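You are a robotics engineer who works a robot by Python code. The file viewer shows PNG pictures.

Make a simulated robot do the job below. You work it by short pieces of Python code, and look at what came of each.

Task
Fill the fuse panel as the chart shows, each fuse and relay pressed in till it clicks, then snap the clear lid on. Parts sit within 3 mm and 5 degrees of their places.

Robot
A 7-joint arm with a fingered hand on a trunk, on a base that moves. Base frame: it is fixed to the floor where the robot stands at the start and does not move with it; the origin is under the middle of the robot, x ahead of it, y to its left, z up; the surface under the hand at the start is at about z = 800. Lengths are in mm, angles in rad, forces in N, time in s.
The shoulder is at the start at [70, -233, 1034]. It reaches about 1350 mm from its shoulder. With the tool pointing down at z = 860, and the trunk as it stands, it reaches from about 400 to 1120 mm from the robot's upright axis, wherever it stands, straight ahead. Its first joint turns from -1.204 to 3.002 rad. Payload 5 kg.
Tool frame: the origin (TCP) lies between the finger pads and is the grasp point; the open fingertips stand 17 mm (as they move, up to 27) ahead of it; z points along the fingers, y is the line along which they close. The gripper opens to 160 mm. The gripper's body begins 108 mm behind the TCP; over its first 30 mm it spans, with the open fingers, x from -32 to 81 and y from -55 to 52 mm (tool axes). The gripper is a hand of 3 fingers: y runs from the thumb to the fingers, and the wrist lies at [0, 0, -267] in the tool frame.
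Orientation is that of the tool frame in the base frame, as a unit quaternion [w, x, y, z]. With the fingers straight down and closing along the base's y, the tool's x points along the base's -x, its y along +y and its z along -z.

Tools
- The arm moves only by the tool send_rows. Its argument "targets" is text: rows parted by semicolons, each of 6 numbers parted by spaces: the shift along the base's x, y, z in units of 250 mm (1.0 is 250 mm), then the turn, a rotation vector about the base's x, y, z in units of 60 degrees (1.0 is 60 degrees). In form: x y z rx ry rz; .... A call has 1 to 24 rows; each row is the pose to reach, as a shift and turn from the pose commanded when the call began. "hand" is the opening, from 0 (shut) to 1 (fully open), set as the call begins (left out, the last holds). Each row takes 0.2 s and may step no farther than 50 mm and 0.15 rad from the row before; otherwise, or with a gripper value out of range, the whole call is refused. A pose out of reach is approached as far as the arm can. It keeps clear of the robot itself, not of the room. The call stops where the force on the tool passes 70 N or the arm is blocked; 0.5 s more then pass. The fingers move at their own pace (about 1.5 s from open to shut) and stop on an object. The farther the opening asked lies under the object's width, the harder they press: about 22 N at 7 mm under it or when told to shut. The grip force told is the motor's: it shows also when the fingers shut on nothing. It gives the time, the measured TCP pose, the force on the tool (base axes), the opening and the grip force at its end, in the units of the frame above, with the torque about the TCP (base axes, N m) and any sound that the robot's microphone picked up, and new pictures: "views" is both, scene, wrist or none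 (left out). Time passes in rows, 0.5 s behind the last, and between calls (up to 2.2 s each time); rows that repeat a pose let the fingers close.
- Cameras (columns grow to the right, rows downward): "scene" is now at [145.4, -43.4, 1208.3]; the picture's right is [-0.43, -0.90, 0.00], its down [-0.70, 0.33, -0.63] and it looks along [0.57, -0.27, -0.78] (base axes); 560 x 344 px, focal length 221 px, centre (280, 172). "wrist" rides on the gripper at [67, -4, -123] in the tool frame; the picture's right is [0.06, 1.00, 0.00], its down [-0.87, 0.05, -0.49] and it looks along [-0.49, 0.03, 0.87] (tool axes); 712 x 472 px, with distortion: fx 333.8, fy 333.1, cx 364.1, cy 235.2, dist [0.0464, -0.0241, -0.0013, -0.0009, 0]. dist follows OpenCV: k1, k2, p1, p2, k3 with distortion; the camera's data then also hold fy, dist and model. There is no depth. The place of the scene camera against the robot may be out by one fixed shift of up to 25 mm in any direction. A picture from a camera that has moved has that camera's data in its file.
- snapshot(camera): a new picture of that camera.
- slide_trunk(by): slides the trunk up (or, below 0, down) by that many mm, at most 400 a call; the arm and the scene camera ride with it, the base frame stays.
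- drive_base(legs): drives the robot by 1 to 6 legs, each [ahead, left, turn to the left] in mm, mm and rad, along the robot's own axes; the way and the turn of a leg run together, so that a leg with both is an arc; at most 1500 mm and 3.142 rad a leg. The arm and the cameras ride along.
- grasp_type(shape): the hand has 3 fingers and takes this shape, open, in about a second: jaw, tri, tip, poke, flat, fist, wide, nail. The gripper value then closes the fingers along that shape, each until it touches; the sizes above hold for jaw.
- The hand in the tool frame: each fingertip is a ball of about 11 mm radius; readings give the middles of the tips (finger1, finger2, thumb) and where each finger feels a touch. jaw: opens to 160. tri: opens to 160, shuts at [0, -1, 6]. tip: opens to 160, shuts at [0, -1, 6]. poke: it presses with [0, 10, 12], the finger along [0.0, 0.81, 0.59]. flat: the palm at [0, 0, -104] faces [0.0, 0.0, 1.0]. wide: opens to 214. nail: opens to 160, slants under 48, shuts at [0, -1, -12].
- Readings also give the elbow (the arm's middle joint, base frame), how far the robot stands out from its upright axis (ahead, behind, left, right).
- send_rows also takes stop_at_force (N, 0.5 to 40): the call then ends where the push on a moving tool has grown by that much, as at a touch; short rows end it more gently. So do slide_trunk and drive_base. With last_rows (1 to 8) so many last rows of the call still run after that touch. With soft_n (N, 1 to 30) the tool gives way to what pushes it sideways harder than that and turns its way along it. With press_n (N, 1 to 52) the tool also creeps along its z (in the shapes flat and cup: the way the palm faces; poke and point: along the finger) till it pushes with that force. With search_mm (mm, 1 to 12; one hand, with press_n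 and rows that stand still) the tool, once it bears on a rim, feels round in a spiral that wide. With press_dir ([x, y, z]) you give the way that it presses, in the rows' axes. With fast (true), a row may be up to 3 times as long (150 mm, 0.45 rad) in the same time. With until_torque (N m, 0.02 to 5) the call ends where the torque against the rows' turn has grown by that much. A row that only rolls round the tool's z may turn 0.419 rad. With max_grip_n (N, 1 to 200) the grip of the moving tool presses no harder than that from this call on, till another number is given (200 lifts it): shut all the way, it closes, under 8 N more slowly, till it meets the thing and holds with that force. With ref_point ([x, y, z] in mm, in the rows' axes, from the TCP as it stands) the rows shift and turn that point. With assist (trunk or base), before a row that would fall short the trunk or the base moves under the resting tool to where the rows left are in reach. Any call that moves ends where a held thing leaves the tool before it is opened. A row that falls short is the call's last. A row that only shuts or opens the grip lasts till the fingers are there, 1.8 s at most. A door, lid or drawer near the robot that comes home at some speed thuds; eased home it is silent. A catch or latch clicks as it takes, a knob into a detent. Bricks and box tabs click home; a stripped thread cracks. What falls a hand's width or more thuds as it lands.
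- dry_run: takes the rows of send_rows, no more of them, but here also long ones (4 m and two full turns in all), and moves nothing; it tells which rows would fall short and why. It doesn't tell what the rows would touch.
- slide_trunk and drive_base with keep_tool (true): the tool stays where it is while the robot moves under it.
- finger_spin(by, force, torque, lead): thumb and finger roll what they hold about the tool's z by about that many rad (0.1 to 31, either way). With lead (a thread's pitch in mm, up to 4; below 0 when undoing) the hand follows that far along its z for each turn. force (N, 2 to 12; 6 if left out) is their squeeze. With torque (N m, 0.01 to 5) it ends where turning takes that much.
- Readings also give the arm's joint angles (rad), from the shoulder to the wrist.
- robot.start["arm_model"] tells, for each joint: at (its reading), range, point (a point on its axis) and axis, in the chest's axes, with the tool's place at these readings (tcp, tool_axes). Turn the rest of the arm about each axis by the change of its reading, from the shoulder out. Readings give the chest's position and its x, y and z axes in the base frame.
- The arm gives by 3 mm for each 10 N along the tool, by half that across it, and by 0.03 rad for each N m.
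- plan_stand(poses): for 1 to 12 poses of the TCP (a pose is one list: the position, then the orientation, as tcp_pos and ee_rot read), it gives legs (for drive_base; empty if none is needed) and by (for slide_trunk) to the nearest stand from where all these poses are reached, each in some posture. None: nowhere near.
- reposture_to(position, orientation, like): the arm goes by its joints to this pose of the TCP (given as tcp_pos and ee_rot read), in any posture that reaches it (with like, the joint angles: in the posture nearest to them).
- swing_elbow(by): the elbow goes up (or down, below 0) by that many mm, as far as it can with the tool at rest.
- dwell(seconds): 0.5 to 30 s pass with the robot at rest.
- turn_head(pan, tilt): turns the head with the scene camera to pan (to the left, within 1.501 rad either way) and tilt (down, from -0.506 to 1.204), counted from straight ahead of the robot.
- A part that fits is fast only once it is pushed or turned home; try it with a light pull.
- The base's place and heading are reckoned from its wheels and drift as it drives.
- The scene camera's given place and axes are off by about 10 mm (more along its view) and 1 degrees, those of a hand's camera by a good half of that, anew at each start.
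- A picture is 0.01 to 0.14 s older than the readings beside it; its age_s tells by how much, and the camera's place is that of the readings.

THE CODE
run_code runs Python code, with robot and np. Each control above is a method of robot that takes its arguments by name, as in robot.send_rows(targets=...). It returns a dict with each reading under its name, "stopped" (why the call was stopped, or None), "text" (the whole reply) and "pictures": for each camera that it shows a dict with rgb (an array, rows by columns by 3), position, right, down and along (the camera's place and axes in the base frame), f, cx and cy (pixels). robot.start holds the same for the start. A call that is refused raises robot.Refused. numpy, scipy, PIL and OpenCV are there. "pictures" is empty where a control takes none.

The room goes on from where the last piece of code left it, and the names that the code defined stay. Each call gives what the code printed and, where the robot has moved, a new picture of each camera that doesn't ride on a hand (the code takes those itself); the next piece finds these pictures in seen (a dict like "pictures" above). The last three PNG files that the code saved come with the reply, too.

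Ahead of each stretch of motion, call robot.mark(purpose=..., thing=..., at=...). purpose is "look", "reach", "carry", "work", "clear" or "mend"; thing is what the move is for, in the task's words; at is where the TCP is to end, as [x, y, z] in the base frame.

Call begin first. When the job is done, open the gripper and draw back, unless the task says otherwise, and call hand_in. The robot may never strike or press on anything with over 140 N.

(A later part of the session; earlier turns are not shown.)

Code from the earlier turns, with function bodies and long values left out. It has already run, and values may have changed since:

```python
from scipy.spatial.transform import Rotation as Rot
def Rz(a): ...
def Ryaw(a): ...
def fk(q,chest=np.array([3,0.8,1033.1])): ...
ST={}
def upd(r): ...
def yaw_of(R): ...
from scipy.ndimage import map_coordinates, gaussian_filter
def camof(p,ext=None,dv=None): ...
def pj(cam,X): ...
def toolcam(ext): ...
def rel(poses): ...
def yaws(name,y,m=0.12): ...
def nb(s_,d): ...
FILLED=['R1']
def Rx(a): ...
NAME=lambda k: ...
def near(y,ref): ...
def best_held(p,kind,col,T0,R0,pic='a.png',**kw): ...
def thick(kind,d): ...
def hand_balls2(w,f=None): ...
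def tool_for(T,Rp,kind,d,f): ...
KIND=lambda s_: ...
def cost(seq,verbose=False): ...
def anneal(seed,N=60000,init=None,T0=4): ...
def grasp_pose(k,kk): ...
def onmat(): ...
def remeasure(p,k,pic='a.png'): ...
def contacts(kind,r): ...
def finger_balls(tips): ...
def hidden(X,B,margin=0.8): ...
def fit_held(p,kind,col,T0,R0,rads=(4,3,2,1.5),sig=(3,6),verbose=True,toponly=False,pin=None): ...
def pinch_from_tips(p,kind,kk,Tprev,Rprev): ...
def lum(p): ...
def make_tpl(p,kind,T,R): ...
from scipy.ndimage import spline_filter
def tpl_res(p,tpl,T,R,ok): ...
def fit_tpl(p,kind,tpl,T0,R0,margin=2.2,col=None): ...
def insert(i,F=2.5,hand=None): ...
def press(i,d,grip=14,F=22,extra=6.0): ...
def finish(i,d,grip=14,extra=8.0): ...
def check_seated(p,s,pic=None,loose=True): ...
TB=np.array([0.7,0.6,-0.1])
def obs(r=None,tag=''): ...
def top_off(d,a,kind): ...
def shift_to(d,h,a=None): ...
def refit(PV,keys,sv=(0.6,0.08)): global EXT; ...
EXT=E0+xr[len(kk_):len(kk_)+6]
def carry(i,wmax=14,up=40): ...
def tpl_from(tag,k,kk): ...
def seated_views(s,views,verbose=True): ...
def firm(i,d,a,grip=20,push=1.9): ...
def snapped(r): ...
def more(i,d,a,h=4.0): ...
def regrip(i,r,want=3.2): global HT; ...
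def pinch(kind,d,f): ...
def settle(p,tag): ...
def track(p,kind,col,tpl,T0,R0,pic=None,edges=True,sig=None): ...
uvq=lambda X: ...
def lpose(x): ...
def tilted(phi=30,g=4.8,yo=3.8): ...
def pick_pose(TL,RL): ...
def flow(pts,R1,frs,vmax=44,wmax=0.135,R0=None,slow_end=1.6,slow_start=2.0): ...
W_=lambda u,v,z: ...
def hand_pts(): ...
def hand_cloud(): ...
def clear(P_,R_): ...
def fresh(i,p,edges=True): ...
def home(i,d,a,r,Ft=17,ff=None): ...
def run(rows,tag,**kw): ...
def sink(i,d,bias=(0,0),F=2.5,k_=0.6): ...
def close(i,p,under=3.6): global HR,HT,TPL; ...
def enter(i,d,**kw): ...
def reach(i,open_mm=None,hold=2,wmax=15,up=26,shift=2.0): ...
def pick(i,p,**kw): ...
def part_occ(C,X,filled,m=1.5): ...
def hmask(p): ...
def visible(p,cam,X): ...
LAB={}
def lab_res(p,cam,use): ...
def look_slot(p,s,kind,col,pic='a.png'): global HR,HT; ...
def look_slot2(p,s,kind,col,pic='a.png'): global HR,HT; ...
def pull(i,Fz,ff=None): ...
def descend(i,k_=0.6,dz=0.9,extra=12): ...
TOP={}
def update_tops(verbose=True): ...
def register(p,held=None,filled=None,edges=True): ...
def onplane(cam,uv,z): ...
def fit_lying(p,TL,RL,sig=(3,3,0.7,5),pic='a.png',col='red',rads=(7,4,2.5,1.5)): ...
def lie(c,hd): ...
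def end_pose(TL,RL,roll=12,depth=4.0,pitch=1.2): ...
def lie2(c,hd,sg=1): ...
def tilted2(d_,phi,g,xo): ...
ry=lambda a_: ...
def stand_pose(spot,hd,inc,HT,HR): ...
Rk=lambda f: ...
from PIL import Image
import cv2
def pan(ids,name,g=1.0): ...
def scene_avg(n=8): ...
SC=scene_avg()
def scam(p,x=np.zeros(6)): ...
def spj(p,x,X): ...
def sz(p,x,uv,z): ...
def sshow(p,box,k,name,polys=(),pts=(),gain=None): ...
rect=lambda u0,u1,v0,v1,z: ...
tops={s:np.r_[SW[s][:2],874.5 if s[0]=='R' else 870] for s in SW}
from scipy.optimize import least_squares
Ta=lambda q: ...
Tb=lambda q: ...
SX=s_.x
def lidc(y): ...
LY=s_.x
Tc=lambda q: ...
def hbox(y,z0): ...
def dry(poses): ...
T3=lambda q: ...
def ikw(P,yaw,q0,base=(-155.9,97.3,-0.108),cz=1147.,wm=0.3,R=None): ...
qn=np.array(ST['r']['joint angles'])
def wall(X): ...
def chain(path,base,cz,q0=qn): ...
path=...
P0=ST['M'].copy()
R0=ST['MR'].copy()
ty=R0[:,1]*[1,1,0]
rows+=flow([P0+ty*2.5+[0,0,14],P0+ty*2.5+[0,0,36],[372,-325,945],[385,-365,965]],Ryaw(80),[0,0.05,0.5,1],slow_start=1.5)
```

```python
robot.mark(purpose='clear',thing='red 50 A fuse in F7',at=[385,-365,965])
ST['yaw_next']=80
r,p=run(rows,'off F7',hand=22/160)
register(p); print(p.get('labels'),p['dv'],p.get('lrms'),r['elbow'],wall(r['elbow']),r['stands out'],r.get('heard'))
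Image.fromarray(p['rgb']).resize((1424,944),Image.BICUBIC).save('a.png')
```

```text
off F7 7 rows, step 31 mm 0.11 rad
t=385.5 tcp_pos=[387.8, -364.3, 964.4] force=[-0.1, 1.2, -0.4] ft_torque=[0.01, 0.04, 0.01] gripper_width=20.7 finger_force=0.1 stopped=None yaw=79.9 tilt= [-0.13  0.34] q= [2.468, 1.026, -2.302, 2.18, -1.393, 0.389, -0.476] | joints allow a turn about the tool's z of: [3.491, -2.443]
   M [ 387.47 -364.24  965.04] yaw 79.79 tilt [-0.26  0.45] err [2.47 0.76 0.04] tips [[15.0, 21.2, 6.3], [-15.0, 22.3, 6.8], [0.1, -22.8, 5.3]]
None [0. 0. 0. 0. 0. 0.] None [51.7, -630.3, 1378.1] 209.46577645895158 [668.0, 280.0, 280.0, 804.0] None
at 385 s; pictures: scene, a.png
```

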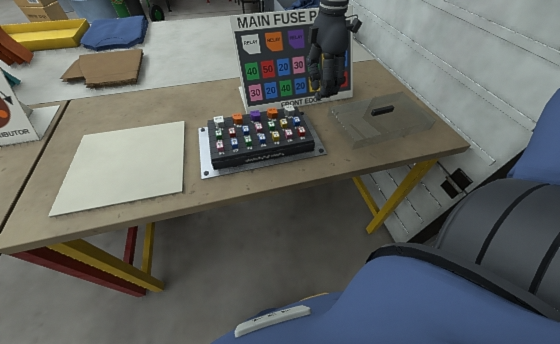

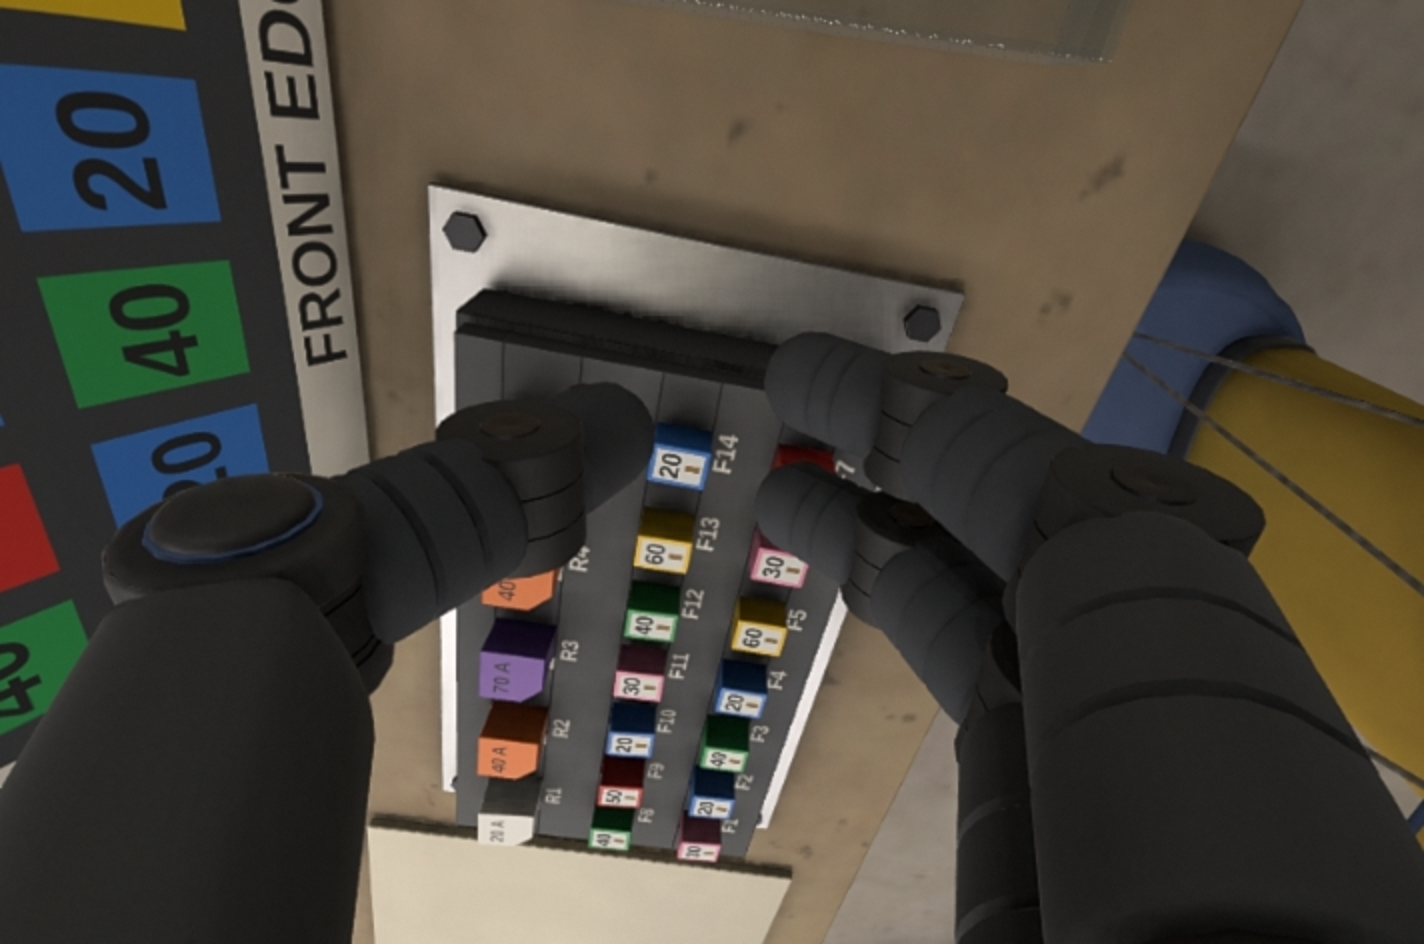

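```python
PREF=p
update_tops()
```

```text
   R1: top offset [-1.51  0.71] depth -9.1 ang [-2.24 -3.38  0.27] lean 4.1 sd [0.03 0.08 0.17] views 12 rms 0.049
   F13: top offset [-0.19  0.95] depth -8.5 ang [-2.79 -0.58 -0.22] lean 2.8 sd [0.01 0.16 0.15] views 12 rms 0.06
   F12: top offset [-0.88  0.53] depth -9.3 ang [-2.19 -2.02  0.09] lean 3.0 sd [0.02 0.16 0.16] views 9 rms 0.055
   F14: top offset [-0.21 -0.72] depth -9.1 ang [ 1.4  -0.36 -1.43] lean 1.4 sd [0.01 0.22 0.14] views 7 rms 0.083
   F11: top offset [-0.25 -0.76] depth -10.2 ang [ 0.83 -0.62  1.44] lean 1.0 sd [0.02 0.26 0.2 ] views 10 rms 0.068
   R3: top offset [ 0.37 -1.45] depth -9.2 ang [ 1.35  1.07 -0.26] lean 1.7 sd [0.02 0.12 0.22] views 13 rms 0.049
   F10: top offset [-1.66 -0.81] depth -9.6 ang [ 1.72 -3.48  0.51] lean 3.9 sd [0.01 0.2  0.14] views 10 rms 0.083
   R5: top offset [-0.28 -0.4 ] depth -9.6 ang [ 1.3  -0.83 -1.  ] lean 1.5 sd [0.03 0.14 0.3 ] views 5 rms 0.077
   F3: top offset [0.28 0.6 ] depth -9.0 ang [-1.71  0.74  0.72] lean 1.9 sd [0.01 0.13 0.11] views 13 rms 0.091
   F4: top offset [0.13 0.18] depth -9.6 ang [ 0.35  0.91 -0.49] lean 1.0 sd [0.05 0.16 0.2 ] views 6 rms 0.061
   R4: top offset [ 0.21 -0.65] depth -10.1 ang [ 0.65  0.07 -0.49] lean 0.7 sd [0.07 0.18 0.36] views 4 rms 0.031
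   F5: top offset [ 0.37 -1.21] depth -9.9 ang [ 3.46  1.38 -0.13] lean 3.7 sd [0.07 0.21 0.3 ] views 4 rms 0.046
   F9: top offset [-1.27  0.37] depth -9.5 ang [-1.47 -2.32  0.39] lean 2.7 sd [0.04 0.41 0.27] views 4 rms 0.047
   F8: top offset [ 0.07 -0.52] depth -10.5 ang [ 1.77 -0.34  0.77] lean 1.8 sd [0.41 0.4  0.43] views 2 rms 0.037
   F2: top offset [-0.5  -0.23] depth -9.4 ang [-0.16 -0.99  0.22] lean 1.0 sd [0.02 0.26 0.23] views 4 rms 0.072
   F6: top offset [-0.27 -0.16] depth -11.2 ang [ 1.54 -0.08 -0.94] lean 1.5 sd [0.31 0.36 0.39] views 2 rms 0.028
at 385 s; pictures: none, as the robot has not moved
```

```python
SC0=scene_avg(6)
robot.mark(purpose='reach',thing='clear lid (turn the base to reach it)',at=ST['M'].tolist())
r=upd(robot.drive_base(legs=[[10,60,-0.54]],keep_tool=True)); print(r['text'])
p=obs(None,'after turn'); print(ST['M'],yaw_of(ST['MR']),wall(r['elbow']))
Image.fromarray(p['rgb']).resize((1424,944),Image.BICUBIC).save('a.png')
```

```text
t: 390.4
tcp_pos: [374.3, -378.2, 966.1]
ee_rot: [-0.002, -0.632, 0.775, 0.0]
force: [0.0, 0.8, -0.6]
ft_torque: [0.0, -0.01, 0.03]
gripper_width: 20.8
finger_force: 0.1
shape: tip
fingertips: [[15.0, 21.2, 6.3], [-15.0, 22.3, 6.8], [0.1, -22.8, 5.3]]
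joint angles: [2.229, 0.456, -2.108, 1.908, -1.176, 0.475, -0.658]
elbow: [-18.4, -509.0, 1449.2]
trunk travel left (down, up): [-537.0, 403.0]
robot x, y, heading: [-129.3, 145.6, -0.675]
stands out: [793.0, 280.0, 280.0, 548.0]
chest position: [-124.5, 144.0, 1146.1]
chest axes: [[0.782, -0.6233, -0.0045], [0.6233, 0.782, 0.0032], [0.0015, -0.0053, 1.0]]
head pan, tilt: [-0.445, 0.887]
[ 374.21 -378.09  966.1 ] 78.59923613027561 319.25341246290805
at 390 s; pictures: scene, a.png
```

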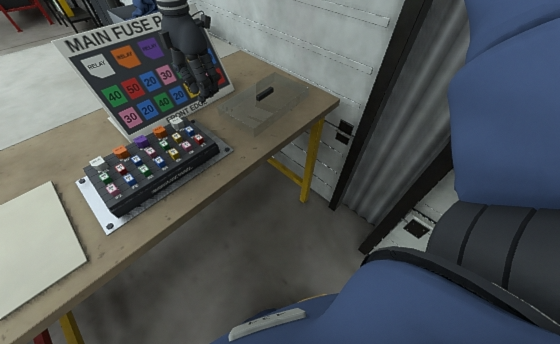

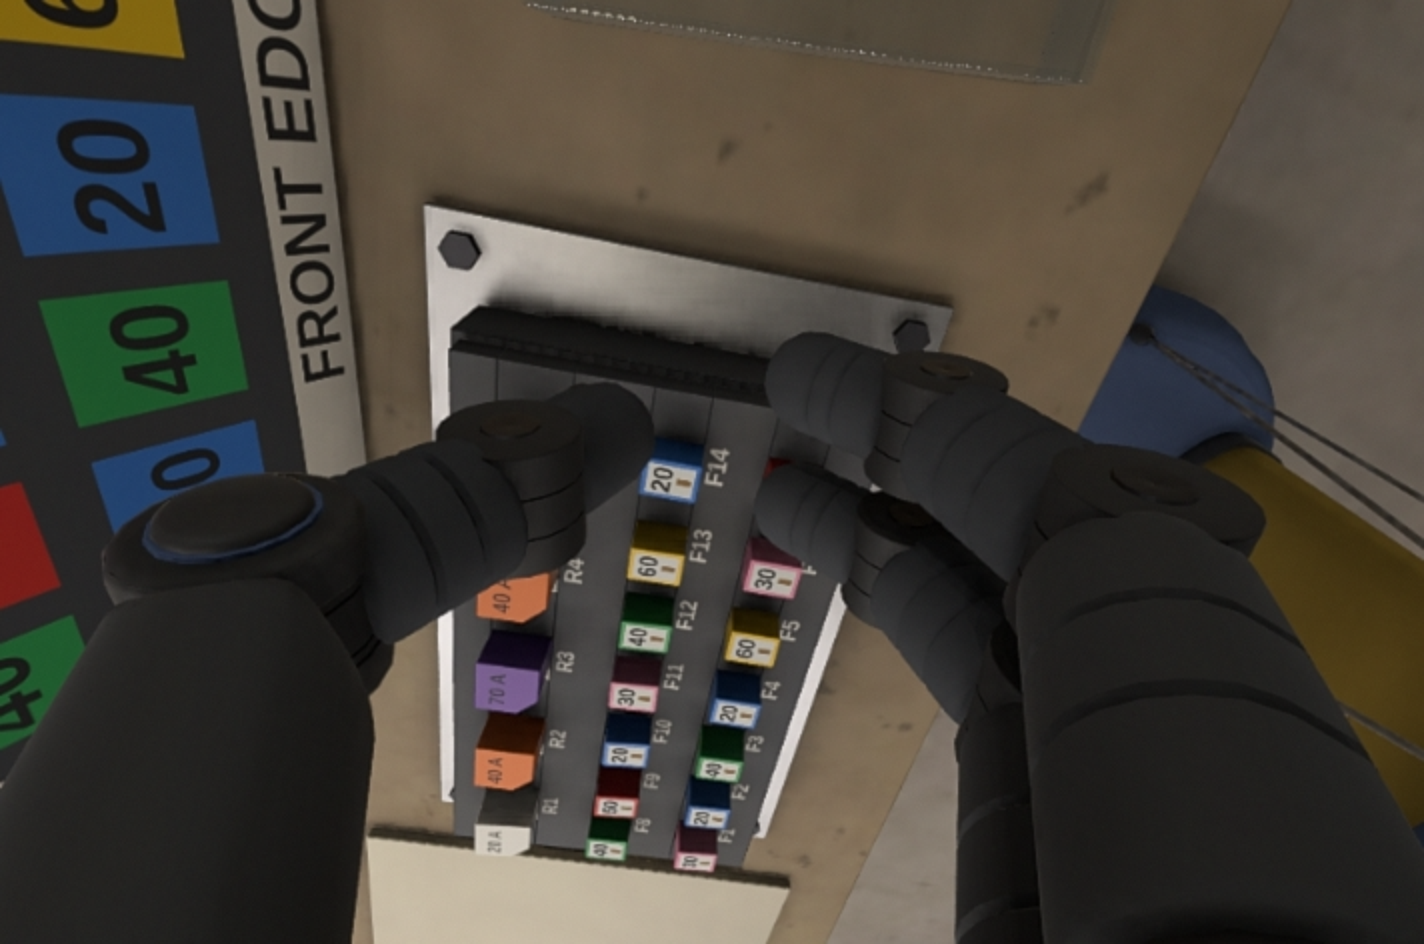

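```python
print(list(LAB),list(TOP),TB)
c0=camof(p,EXT); c1=camof(p,EXT,np.array([1,2,3,0,0,1.])); print(c1[0]-c0[0], Rot.from_matrix(c1[1]@c0[1].T).as_rotvec(degrees=True))
PAFT=p
```

```text
['F1', 'F2', 'F3', 'F4', 'F5', 'F6', 'F7', 'F8', 'F9', 'F10', 'F11', 'F12', 'F13', 'F14', 'R1', 'R2', 'R3', 'R4', 'R5'] ['R1', 'F13', 'F12', 'F14', 'F11', 'R3', 'F10', 'R5', 'F3', 'F4', 'R4', 'F5', 'F9', 'F8', 'F2', 'F6'] [ 0.7  0.6 -0.1]
[-0.57  3.31 -1.64] [ 0.07  0.49 -0.87]
at 390 s; pictures: none, as the robot has not moved
```

```python
DR={'R':np.eye(3),'t':np.zeros(3)}   # panel-map frame = R @ odometry + t
def mapcam(p): 
    C,R=camof(p,EXT); return DR['R']@C+DR['t'],DR['R']@R
def dcam(cam,x): return cam[0]+x[:3],Rot.from_rotvec(np.radians(x[3:6])).as_matrix()@cam[1]
def uses(p,cam,dmax=380,tops_=True):
    use=[];names=[]; p['filled']=list(FILLED)
    for s,(X,v) in LAB.items():
        ok,uv,z=visible(p,cam,X); dist=np.linalg.norm(X[0]-cam[0])
        if ok.mean()>0.5 and dist<dmax and v[ok].std()>0.15:
            Y=(X[ok]-X[ok].mean(0))[:,:2]/10; use.append((X[ok],np.c_[v[ok]-v[ok].mean(),np.ones(ok.sum()),Y],min(1,(200/dist)**2))); names.append(s)
    if tops_:
      for s,(X,v) in TOP.items():
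        p['filled']=[f for f in FILLED if f!=s]; ok,uv,z=visible(p,cam,X); dist=np.linalg.norm(X[0]-cam[0])
        if ok.mean()>0.6 and dist<dmax:
            Y=(X[ok]-X[ok].mean(0))[:,:2]/10; use.append((X[ok],np.c_[v[ok]-v[ok].mean(),np.ones(ok.sum()),Y,Y*Y,Y[:,0]*Y[:,1]],0.6*min(1,(200/dist)**2))); names.append('t'+s)
    p['filled']=list(FILLED); return use,names
def ncc_res(p,cam,use):
    if 'Ls' not in p: p['Ls']=spline_filter(lum(p),3)
    out=[]
    for X,A,w_ in use:
        uv=pj(cam,X); c=map_coordinates(p['Ls'],[uv[:,1],uv[:,0]],order=3,prefilter=False,mode='nearest')
        B=A[:,1:]; c=c-B@np.linalg.lstsq(B,c,rcond=None)[0]; v=A[:,0]-B@np.linalg.lstsq(B,A[:,0],rcond=None)[0]
        out.append((c/(c.std()+0.01)-v/v.std())*w_*np.sqrt(60/len(c)))
    return np.concatenate(out)
def reg2(p,x0=np.zeros(6),rad=3,step=1.0,sd=(3,3,1,0.25,0.25,0.5),dmax=380):
    cam=mapcam(p); use,names=uses(p,dcam(cam,x0),dmax)
    g=np.arange(-rad,rad+0.01,step); u2=use[:8]
    b=min((np.mean(ncc_res(p,dcam(cam,x0+[a_,b_,0,0,0,0]),u2)**2),a_,b_) for a_ in g for b_ in g); x=x0+[b[1],b[2],0,0,0,0]
    use,names=uses(p,dcam(cam,x),dmax)
    s_=least_squares(lambda y:np.r_[ncc_res(p,dcam(cam,y),use),(y-x*[1,1,0,0,0,0]-x0*[0,0,1,1,1,1])/sd],x+1e-3,x_scale=[.2,.2,.2,.05,.05,.05]); x=s_.x
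    p['cam']=dcam(cam,x); tc=toolcam(EXT); Rt=p['cam'][1]@tc[1].T; p['TP']=(p['cam'][0]-Rt@tc[0],Rt)
    print('reg',p['tag'],x.round(2),'sd',np.sqrt(np.diag(np.linalg.inv(s_.jac.T@s_.jac))).round(2),len(names),'rms %.2f'%np.sqrt(np.mean(ncc_res(p,p['cam'],use)**2)),'tool',p['TP'][0].round(2),'yaw %.2f'%yaw_of(Rt),'tilt',np.degrees(Rt[:2,2]).round(2))
    return x
xa=reg2(PREF)
# first guess after the turn, from one label
uv=np.array([[718/2,468/2]]); c_=camof(PAFT,EXT); X=onplane(c_,uv,852.1)[0]; g0=LAB['F14'][0].mean(0)-X; print(g0)
uv=np.array([[632/2,838/2]]); X=onplane(c_,uv,852.1)[0]; print(LAB['F8'][0].mean(0)-X)
```

```text
reg off F7 [-0.85 -0.32  0.31 -0.   -0.07  0.13] sd [0.93 0.58 0.8  0.14 0.19 0.13] 16 rms 0.05 tool [ 386.63 -364.53  965.36] yaw 79.93 tilt [-0.18  0.44]
[6.82 8.02 0.03]
[-5.87 -2.76  0.03]
at 390 s; pictures: none, as the robot has not moved
```

```python
best=[]
cam=mapcam(PAFT); use,names=uses(PAFT,dcam(cam,np.array([7,8,0,0,0,1.])))
for yw in (0,0.7,1.4,2.1):
    for a_ in np.arange(2,14,1.):
        for b_ in np.arange(2,14,1.):
            best.append((np.mean(ncc_res(PAFT,dcam(cam,np.array([a_,b_,0,0,0,yw])),use)**2),a_,b_,yw))
print(sorted(best)[:4]); _,a_,b_,yw=min(best)
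xb=reg2(PAFT,np.array([a_,b_,0,0,0,yw]),rad=1,sd=(5,5,1.5,0.4,0.4,2))
```

```text
[(np.float64(0.004638712814064409), np.float64(10.0), np.float64(8.0), 1.4), (np.float64(0.005762772303723739), np.float64(8.0), np.float64(9.0), 0.7), (np.float64(0.0058740364760144735), np.float64(8.0), np.float64(8.0), 0.7), (np.float64(0.008711942676680367), np.float64(11.0), np.float64(8.0), 1.4)]
reg after turn [ 9.07  8.67  0.34 -0.09  0.05  1.  ] sd [1.21 0.69 1.09 0.18 0.23 0.15] 17 rms 0.05 tool [ 382.05 -369.4   966.32] yaw 79.60 tilt [-0.12 -0.08]
at 390 s; pictures: none, as the robot has not moved
```

```python
C0=camof(PAFT,EXT)[0]; DR['R']=Rz(0.9); DR['t']=C0+[9.5,8.8,0]-DR['R']@C0
def tomap(P,R): return DR['R']@P+DR['t'],DR['R']@R
def tood(P,R): return DR['R'].T@(np.array(P,float)-DR['t']),DR['R'].T@R
def here(): return tomap(ST['M'],ST['MR'])
def od(rows): return [tood(P,R) for P,R in rows]
bm=DR['R']@np.array([-129.3,145.6,0])+DR['t']; BASE=(bm[0],bm[1],-0.675+np.radians(0.9)); print(BASE,here()[0])
qn=np.array(ST['r']['joint angles'])
for o in chain(path,BASE,1147,qn): print(round(o[0],1),round(o[1],2),round(o[2]),o[4].round())
P0,R0=here()
rows=flow([P0,[355,-460,955],[320,-565,925],[310,-590,897]],Ryaw(76.7),[0,0.4,0.9,1],R0=R0,slow_start=1.2)
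print(len(rows),robot.dry_run(targets=rel(od(rows)))['text'])
print(sz(SC,SX,[[0,0]],0).shape)
SC2=scene_avg(6); Image.fromarray(SC2['avg'].astype(np.uint8)).resize((1680,1032),Image.BICUBIC).save('a.png')
```

```text
(np.float64(-128.96538840792795), np.float64(146.62983856172198), np.float64(-0.6592920367320511)) [ 382.7  -369.09  966.1 ]
0.0 0.35 324 [  16. -509. 1433.]
0.0 0.29 269 [ -62. -554. 1417.]
0.0 0.23 236 [-112. -580. 1394.]
0.0 0.25 216 [-104. -601. 1340.]
0.0 0.23 242 [-114. -573. 1408.]
0.0 0.31 306 [ -18. -523. 1438.]
0.0 0.39 423 [ 104. -422. 1461.]
0.0 0.39 412 [ 127. -437. 1417.]
7 every row is in reach
fingertips at the last pose, as now bent (base frame): [[273.0, -606.0, 890.0], [279.0, -577.0, 889.0], [319.0, -602.0, 891.0]]
(1, 3)
at 390 s; pictures: scene, a.png
```

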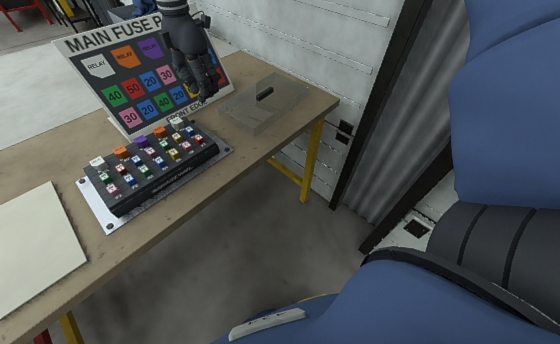

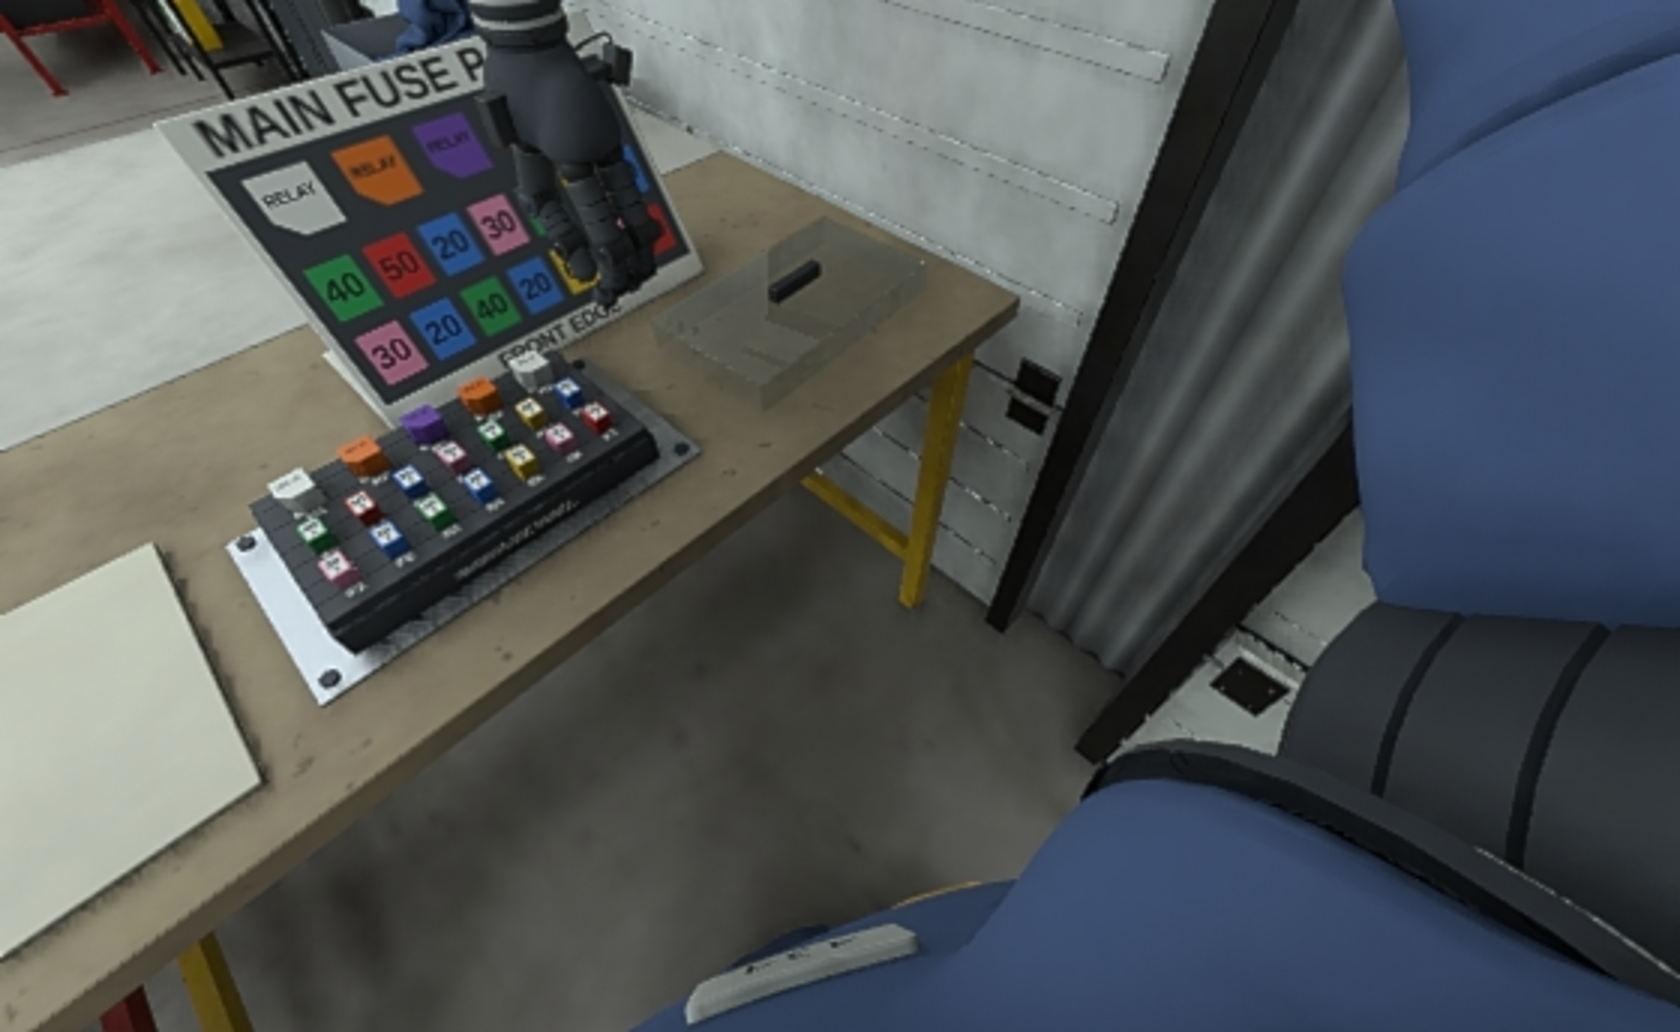

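```python
pa2={'R1':(291,487),'R2':(361,451),'R3':(422,419),'R4':(477,391),'R5':(528,364),'F8':(313,529),'F9':(361,502),'F10':(407,477),'F11':(451,453),'F12':(492,431),'F13':(530,410),'F14':(566,390),
'F1':(335,564),'F2':(386,536),'F3':(433,508),'F4':(479,483),'F5':(520,458),'F6':(559,436),'F7':(595,414)}
Xs=np.array([tops[s] for s in pa2]+[W_(112,190,807),W_(-106,190,807),W_(-106,-190,807)]); Us=np.array([T3(pa2[s]) for s in pa2]+[T3(q) for q in((225,546),(322,705),(701,450))])
s_=least_squares(lambda x:np.r_[(spj(SC2,x,Xs)-Us).ravel()/0.3,x/np.repeat([25,1.5],3)],np.zeros(6),loss='soft_l1'); SX2=s_.x; print(SX2,np.abs(spj(SC2,SX2,Xs)-Us).max())
for nm,q in (('post1',(1003,633)),('post1b',(987,620)),('post2',(1075,748)),('post2b',(1095,765)),('wall',(940,575)),('corr',(1110,672))):
    X=sz(SC2,SX2,T3(q),0)[0]; print(nm,X.round(),'wall %.0f'%wall(X))
for z in (400,600,800): print(z,sz(SC2,SX2,T3((1355,415)),z)[0].round(), sz(SC2,SX2,T3((1215,0)),z+300)[0].round())
sshow(SC2,(205,60,320,145),10,'b.png',[(spj(SC2,SX2,c_),(255,255,0)) for c_ in lidc(LY)])
```

```text
[-8.    1.16 -6.26  0.62  1.46  0.49] 0.7595339844410489
post1 [ -83. -771.    0.] wall 51
post1b [ -40. -786.    0.] wall 42
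post2 [-290. -591.    0.] wall 199
post2b [-333. -575.    0.] wall 208
wall [  98. -850.    0.] wall -1
corr [-317. -785.    0.] wall 3
400 [ -557. -1325.   400.] [   23. -2708.   700.]
600 [ -446. -1031.   600.] [   -0. -1820.   900.]
800 [-335. -737.  800.] [ -23. -932. 1100.]
at 390 s; pictures: b.png
```

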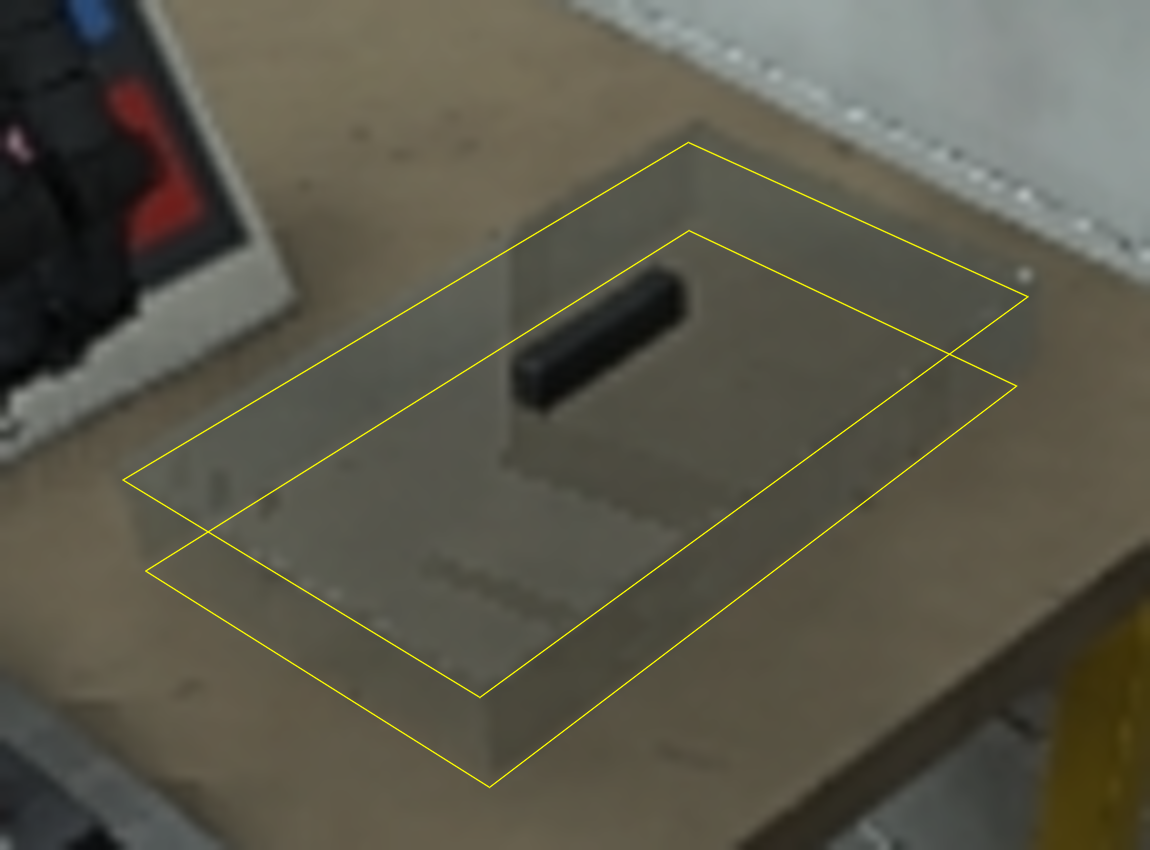

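```python
POSTS=np.array([[-83,-771],[-40,-786],[-290,-591]])
def elb(E): return np.r_[np.linalg.norm(POSTS-E[:2],axis=1),wall(E)].round()
En=DR['R']@np.array(ST['r']['elbow'])+DR['t']; print(En,elb(En),ikw(here()[0],79.6,qn,BASE)[3][3],ikw(here()[0],79.6,qn,BASE)[0],qn)
for P in ((311,-592,905),(311,-592,862),(311,-592,950)):
    q,e,m,pw=ikw(P,76.7,qn,BASE); print(P,q,pw[3].round(),elb(pw[3]))
    # least-norm continuation from the present joints
    q=qn.copy()
    for f in np.linspace(0,1,12)[1:]:
        Pf=here()[0]*(1-f)+np.array(P)*f; h=np.degrees(BASE[2]); Pl=Rz(-h)@(Pf-[BASE[0],BASE[1],0]); Rl=Rz(-h)@Ryaw(77); q0=q.copy()
        q=least_squares(lambda x:np.r_[(fk(x,np.array([3,-6,1147.]))[0]-Pl),Rot.from_matrix(fk(x,np.array([3,-6,1147.]))[1]@Rl.T).as_rotvec()*300,(x-q0)*3],q).x
    E=Rz(h)@fk(q,np.array([3,-6,1147.]))[2][3]+[BASE[0],BASE[1],0]; print('    least-norm',q,E.round(),elb(E))
```

```text
[  -7.8  -506.15 1449.2 ] [275. 282. 295. 324.] [ -11.02 -508.38 1454.26] [ 2.23  0.43 -2.13  1.89 -1.14  0.49 -0.66] [ 2.23  0.46 -2.11  1.91 -1.18  0.47 -0.66]
(311, -592, 905) [ 2.14  0.67 -2.24  1.71 -1.23  0.4  -1.04] [-108. -587. 1376.] [186. 210. 182. 229.]
    least-norm [ 2.19  0.65 -2.32  1.72 -1.16  0.43 -1.03] [-103. -576. 1397.] [196. 219. 188. 240.]
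(311, -592, 862) [ 2.07  0.69 -2.21  1.71 -1.21  0.33 -1.04] [-103. -599. 1345.] [173. 197. 187. 218.]
    least-norm [ 2.13  0.65 -2.33  1.72 -1.12  0.38 -1.01] [ -95. -585. 1375.] [187. 209. 195. 233.]
(311, -592, 950) [ 2.22  0.65 -2.27  1.7  -1.24  0.46 -1.05] [-112. -573. 1408.] [201. 225. 179. 243.]
    least-norm [ 2.24  0.64 -2.31  1.7  -1.2   0.48 -1.05] [-110. -566. 1419.] [207. 231. 181. 249.]
at 390 s; pictures: none, as the robot has not moved
```

```python
P0,R0=here()
rows=flow([P0,[356,-460,957],[321,-567,930],[311,-592,905]],Ryaw(76.7),[0,0.4,0.9,1],R0=R0,slow_start=1.2)
robot.mark(purpose='reach',thing='clear lid (its handle)',at=tood([311,-592,860],np.eye(3))[0].tolist())
ST['yaw_next']=76
r,p=run(od(rows),'reach lid',hand=42/160)
En=DR['R']@np.array(r['elbow'])+DR['t']; print(En,elb(En),here()[0])
PL1=p; Image.fromarray(p['rgb']).resize((1424,944),Image.BICUBIC).save('a.png')
```

```text
reach lid 7 rows, step 38 mm 0.01 rad
t=392.3 tcp_pos=[301.2, -600.0, 905.1] force=[0.1, 0.2, 0.5] ft_torque=[-0.03, 0.0, -0.01] gripper_width=40.2 finger_force=0.0 stopped=None yaw=75.9 tilt= [-0.21  0.27] q= [2.169, 0.679, -2.267, 1.721, -1.216, 0.405, -1.04] | joints allow a turn about the tool's z of: [4.014, -1.92]
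   M [ 300.74 -600.14  905.21] yaw 75.76 tilt [-0.17  0.31] err [ 1.73 -0.29  0.21] tips [[14.7, 30.9, 5.8], [-14.2, 31.9, 6.7], [0.5, -33.7, 5.1]]
[-104.22 -575.47 1384.9 ] [197. 220. 186. 241.] [ 312.73 -592.26  905.21]
at 392 s; pictures: scene, a.png
```

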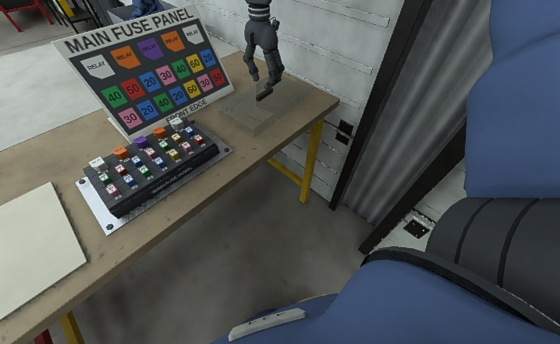

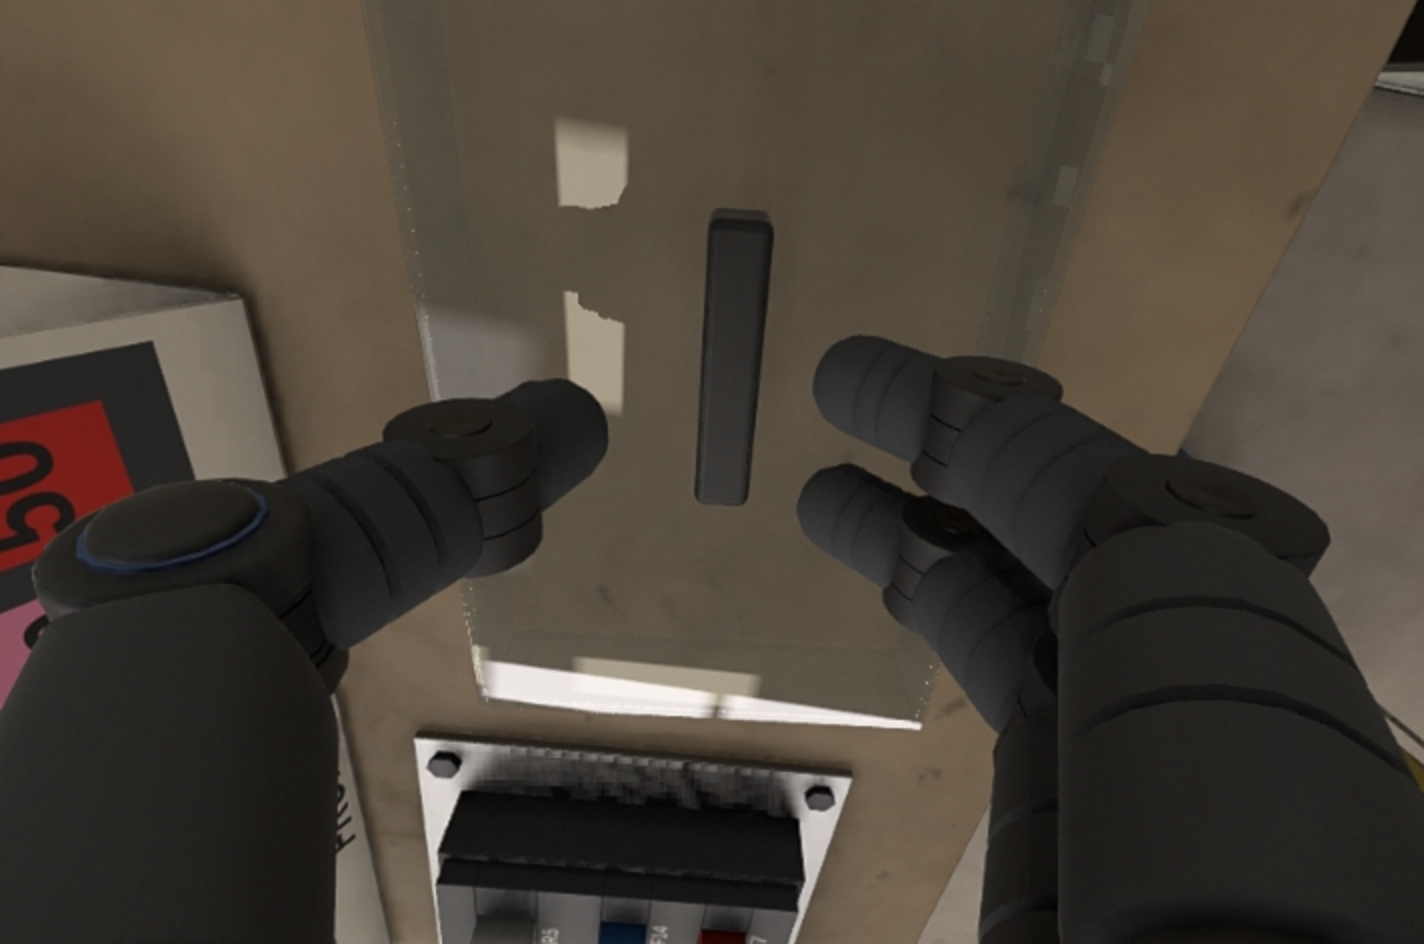

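```python
def wavg(p,n=6):
    p['avg']=np.mean([robot.snapshot(camera='wrist')['pictures']['wrist']['rgb'].astype(float) for _ in range(n)],0); return p
wavg(PL1)
def wshow(p,box,k,name,polys=(),gain=None,closed=True):
    x0,y0,x1,y1=box; A=p.get('avg',p['rgb'].astype(float))[y0:y1,x0:x1]
    if gain: A=(A-gain[0])*255/(gain[1]-gain[0])
    im=cv2.resize(np.clip(A,0,255).astype(np.uint8),None,fx=k,fy=k,interpolation=cv2.INTER_CUBIC)
    T=lambda uv:((np.array(uv)-[x0,y0]+0.5)*k-0.5)
    for P_,col in polys: cv2.polylines(im,[np.round(T(P_)*16).astype(np.int32)],False,col,1,cv2.LINE_AA,4)
    Image.fromarray(im).save(name)
wshow(PL1,(150,0,600,400),3,'a.png',gain=(50,125))
wshow(PL1,(320,90,410,265),6,'b.png',gain=(20,110))
wshow(PL1,(200,300,490,472),5,'c.png',gain=(10,160))
```

```text
at 392 s; pictures: a.png, b.png, c.png
```

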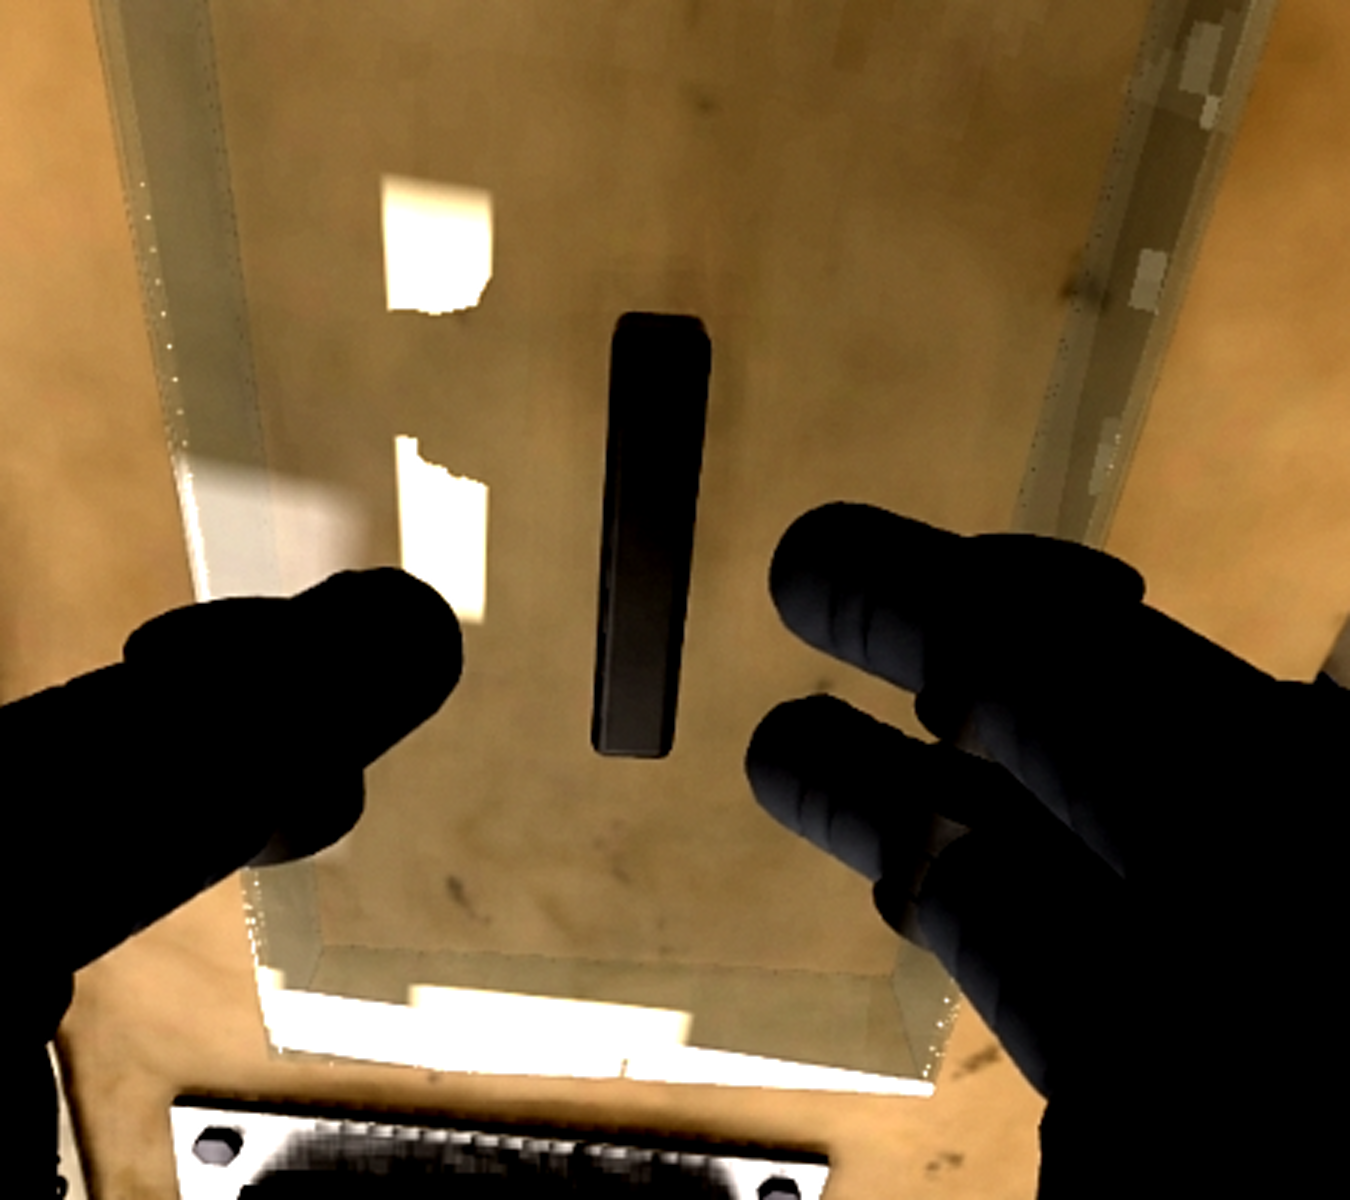

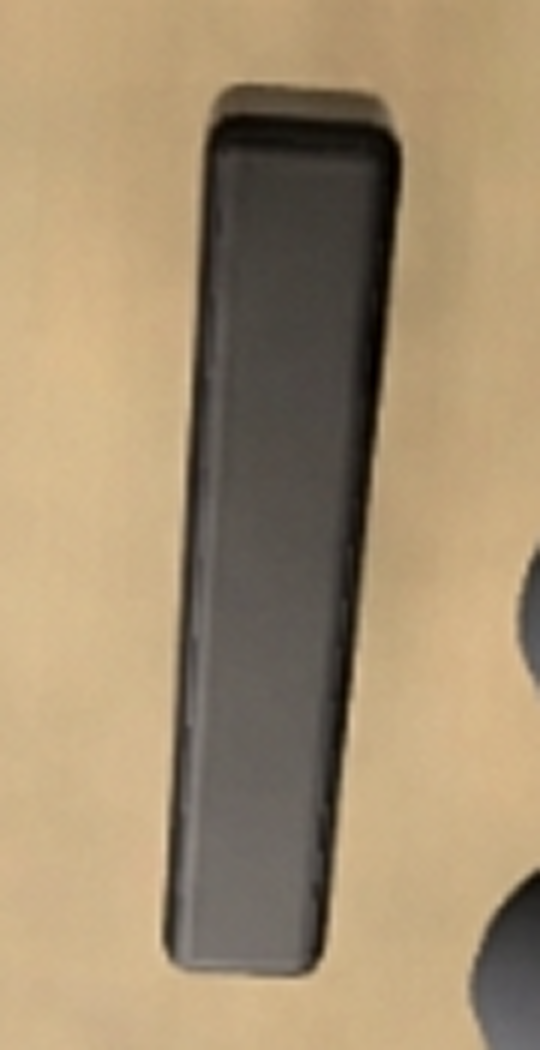

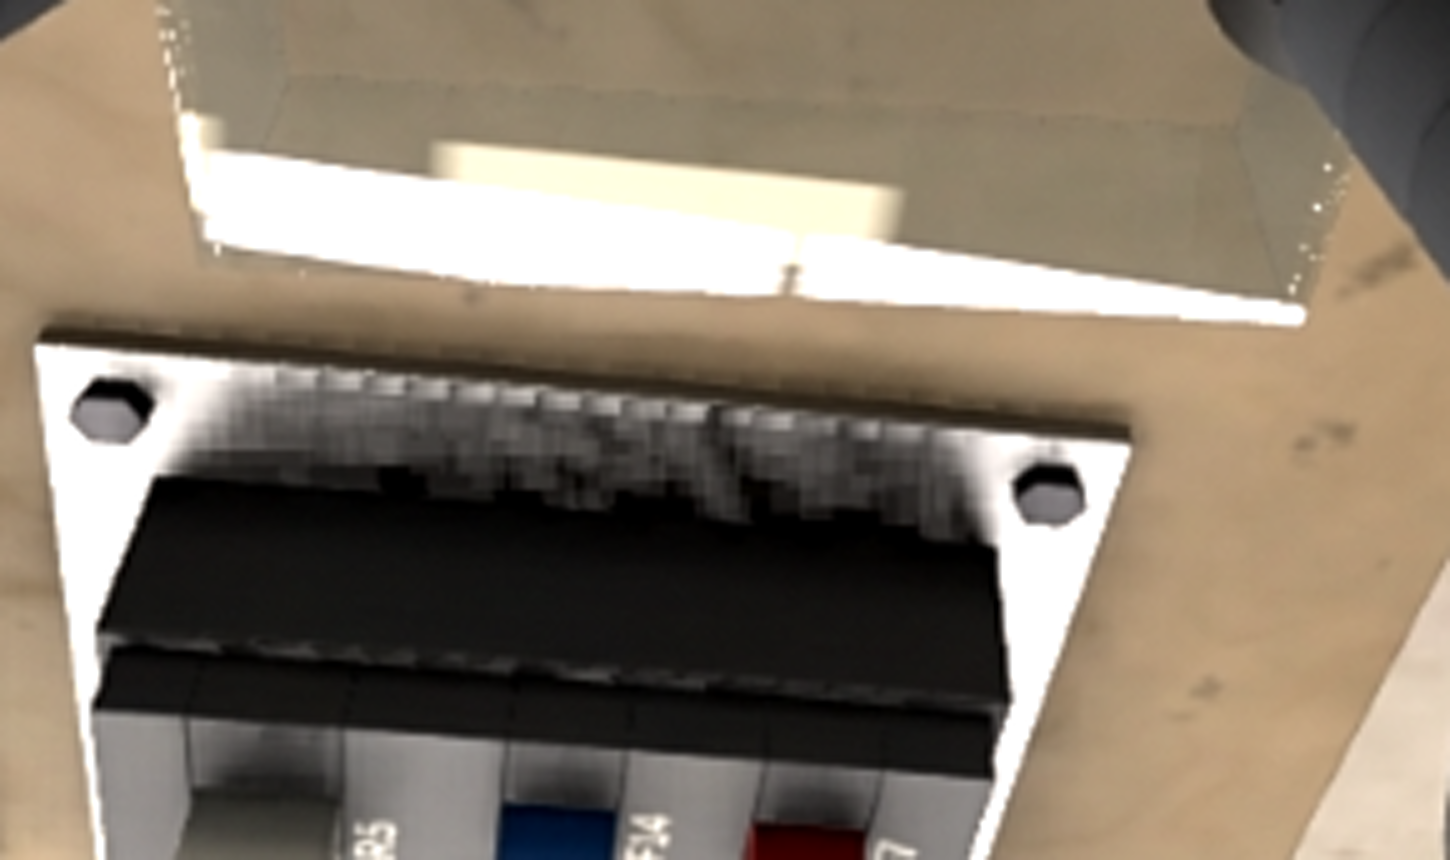

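```python
cam=mapcam(PL1)
A5=lambda q:(np.array(q,float)+0.5)/5-0.5+[200,300]
A3=lambda q:(np.array(q,float)+0.5)/3-0.5+[150,0]
A6=lambda q:(np.array(q,float)+0.5)/6-0.5+[320,90]
def U_(uv,z,cam=cam): 
    X=onplane(cam,np.atleast_2d(uv),z); return np.array([uvq(x)[:2] for x in X]).round(1)
print('top',U_(A5([(95,708),(992,778)]),852.1))
print('flange',U_(A5([(35,343),(1131,440)]),807), 'body bottom',U_(A5([(155,477),(997,549)]),807))
for z in (836,838,840): print(z,'step',U_(A5([(112,647),(985,712)]),z).ravel(),'ledge',U_(A5([(98,632),(1012,703)]),z).ravel())
print('lid inner bottom',U_(A5([(290,75),(1238,125)]),802.5),U_(A3([(208,0),(268,500),(1145,10),(1012,530)]),802.5))
for z in (843,846,849): print(z,'lid top',U_(A5([(207,252),(1303,325)]),z).ravel(),U_(A3([(92,0),(200,600),(1277,0),(1105,535)]),z).ravel())
for z in (859,862,865): print(z,'handle',U_(A6([(207,150),(402,160),(163,940),(326,950),(305,128),(243,976)]),z).ravel())
for z in (843,846,849): print(z,'handle foot',U_(A6([(305,88)]),z).ravel())
c2=PAFT['cam']
for z in (843,846,849): print(z,'lid top from PAFT',U_(np.array([(527,4),(1084,82)])/2,z,c2).ravel())
```

```text
top [[  85.8 -150.6]
 [ -81.3 -150.3]]
flange [[ 111.7 -190.1]
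 [-106.3 -190.9]] body bottom [[  90.9 -151.5]
 [ -86.  -151.6]]
836 step [  89.3 -141.6  -82.6 -143. ] ledge [  91.7 -146.2  -87.4 -146.9]
838 step [  88.3 -145.2  -81.8 -146.5] ledge [  90.7 -149.8  -86.5 -150.4]
840 step [  87.4 -148.7  -81.  -150.1] ledge [  89.7 -153.3  -85.6 -153.9]
lid inner bottom [[  63.3 -262.4]
 [-107.8 -274.3]] [[  78.8 -492.9]
 [  73.3 -399.2]
 [ -90.8 -514.7]
 [ -98.8 -416. ]]
843 lid top [  64.6 -263.  -110.6 -270.8] [  81.2 -488.8   73.8 -391.6  -94.1 -513.   -99.6 -429.6]
846 lid top [  63.5 -266.6 -108.8 -274.3] [  79.8 -488.7   72.6 -393.1  -92.6 -512.5  -98.  -430.5]
849 lid top [  62.4 -270.2 -107.1 -277.7] [  78.4 -488.7   71.3 -394.6  -91.2 -512.   -96.5 -431.4]
859 handle [  -2.  -454.3  -17.6 -455.7   -6.6 -379.8  -22.8 -380.9   -9.5 -457.1  -15.  -376.7]
862 handle [  -2.  -454.9  -17.3 -456.2   -6.6 -381.7  -22.5 -382.7   -9.4 -457.5  -14.8 -378.6]
865 handle [  -2.  -455.4  -17.1 -456.7   -6.5 -383.5  -22.1 -384.6   -9.3 -458.   -14.6 -380.5]
843 handle foot [  -9.6 -457.7]
846 handle foot [  -9.5 -458.1]
849 handle foot [  -9.4 -458.6]
843 lid top from PAFT [  65.3 -260.1 -107.6 -272.4]
846 lid top from PAFT [  64.5 -260.  -106.3 -272.1]
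849 lid top from PAFT [  63.7 -259.9 -105.  -271.8]
at 392 s; pictures: none, as the robot has not moved
```

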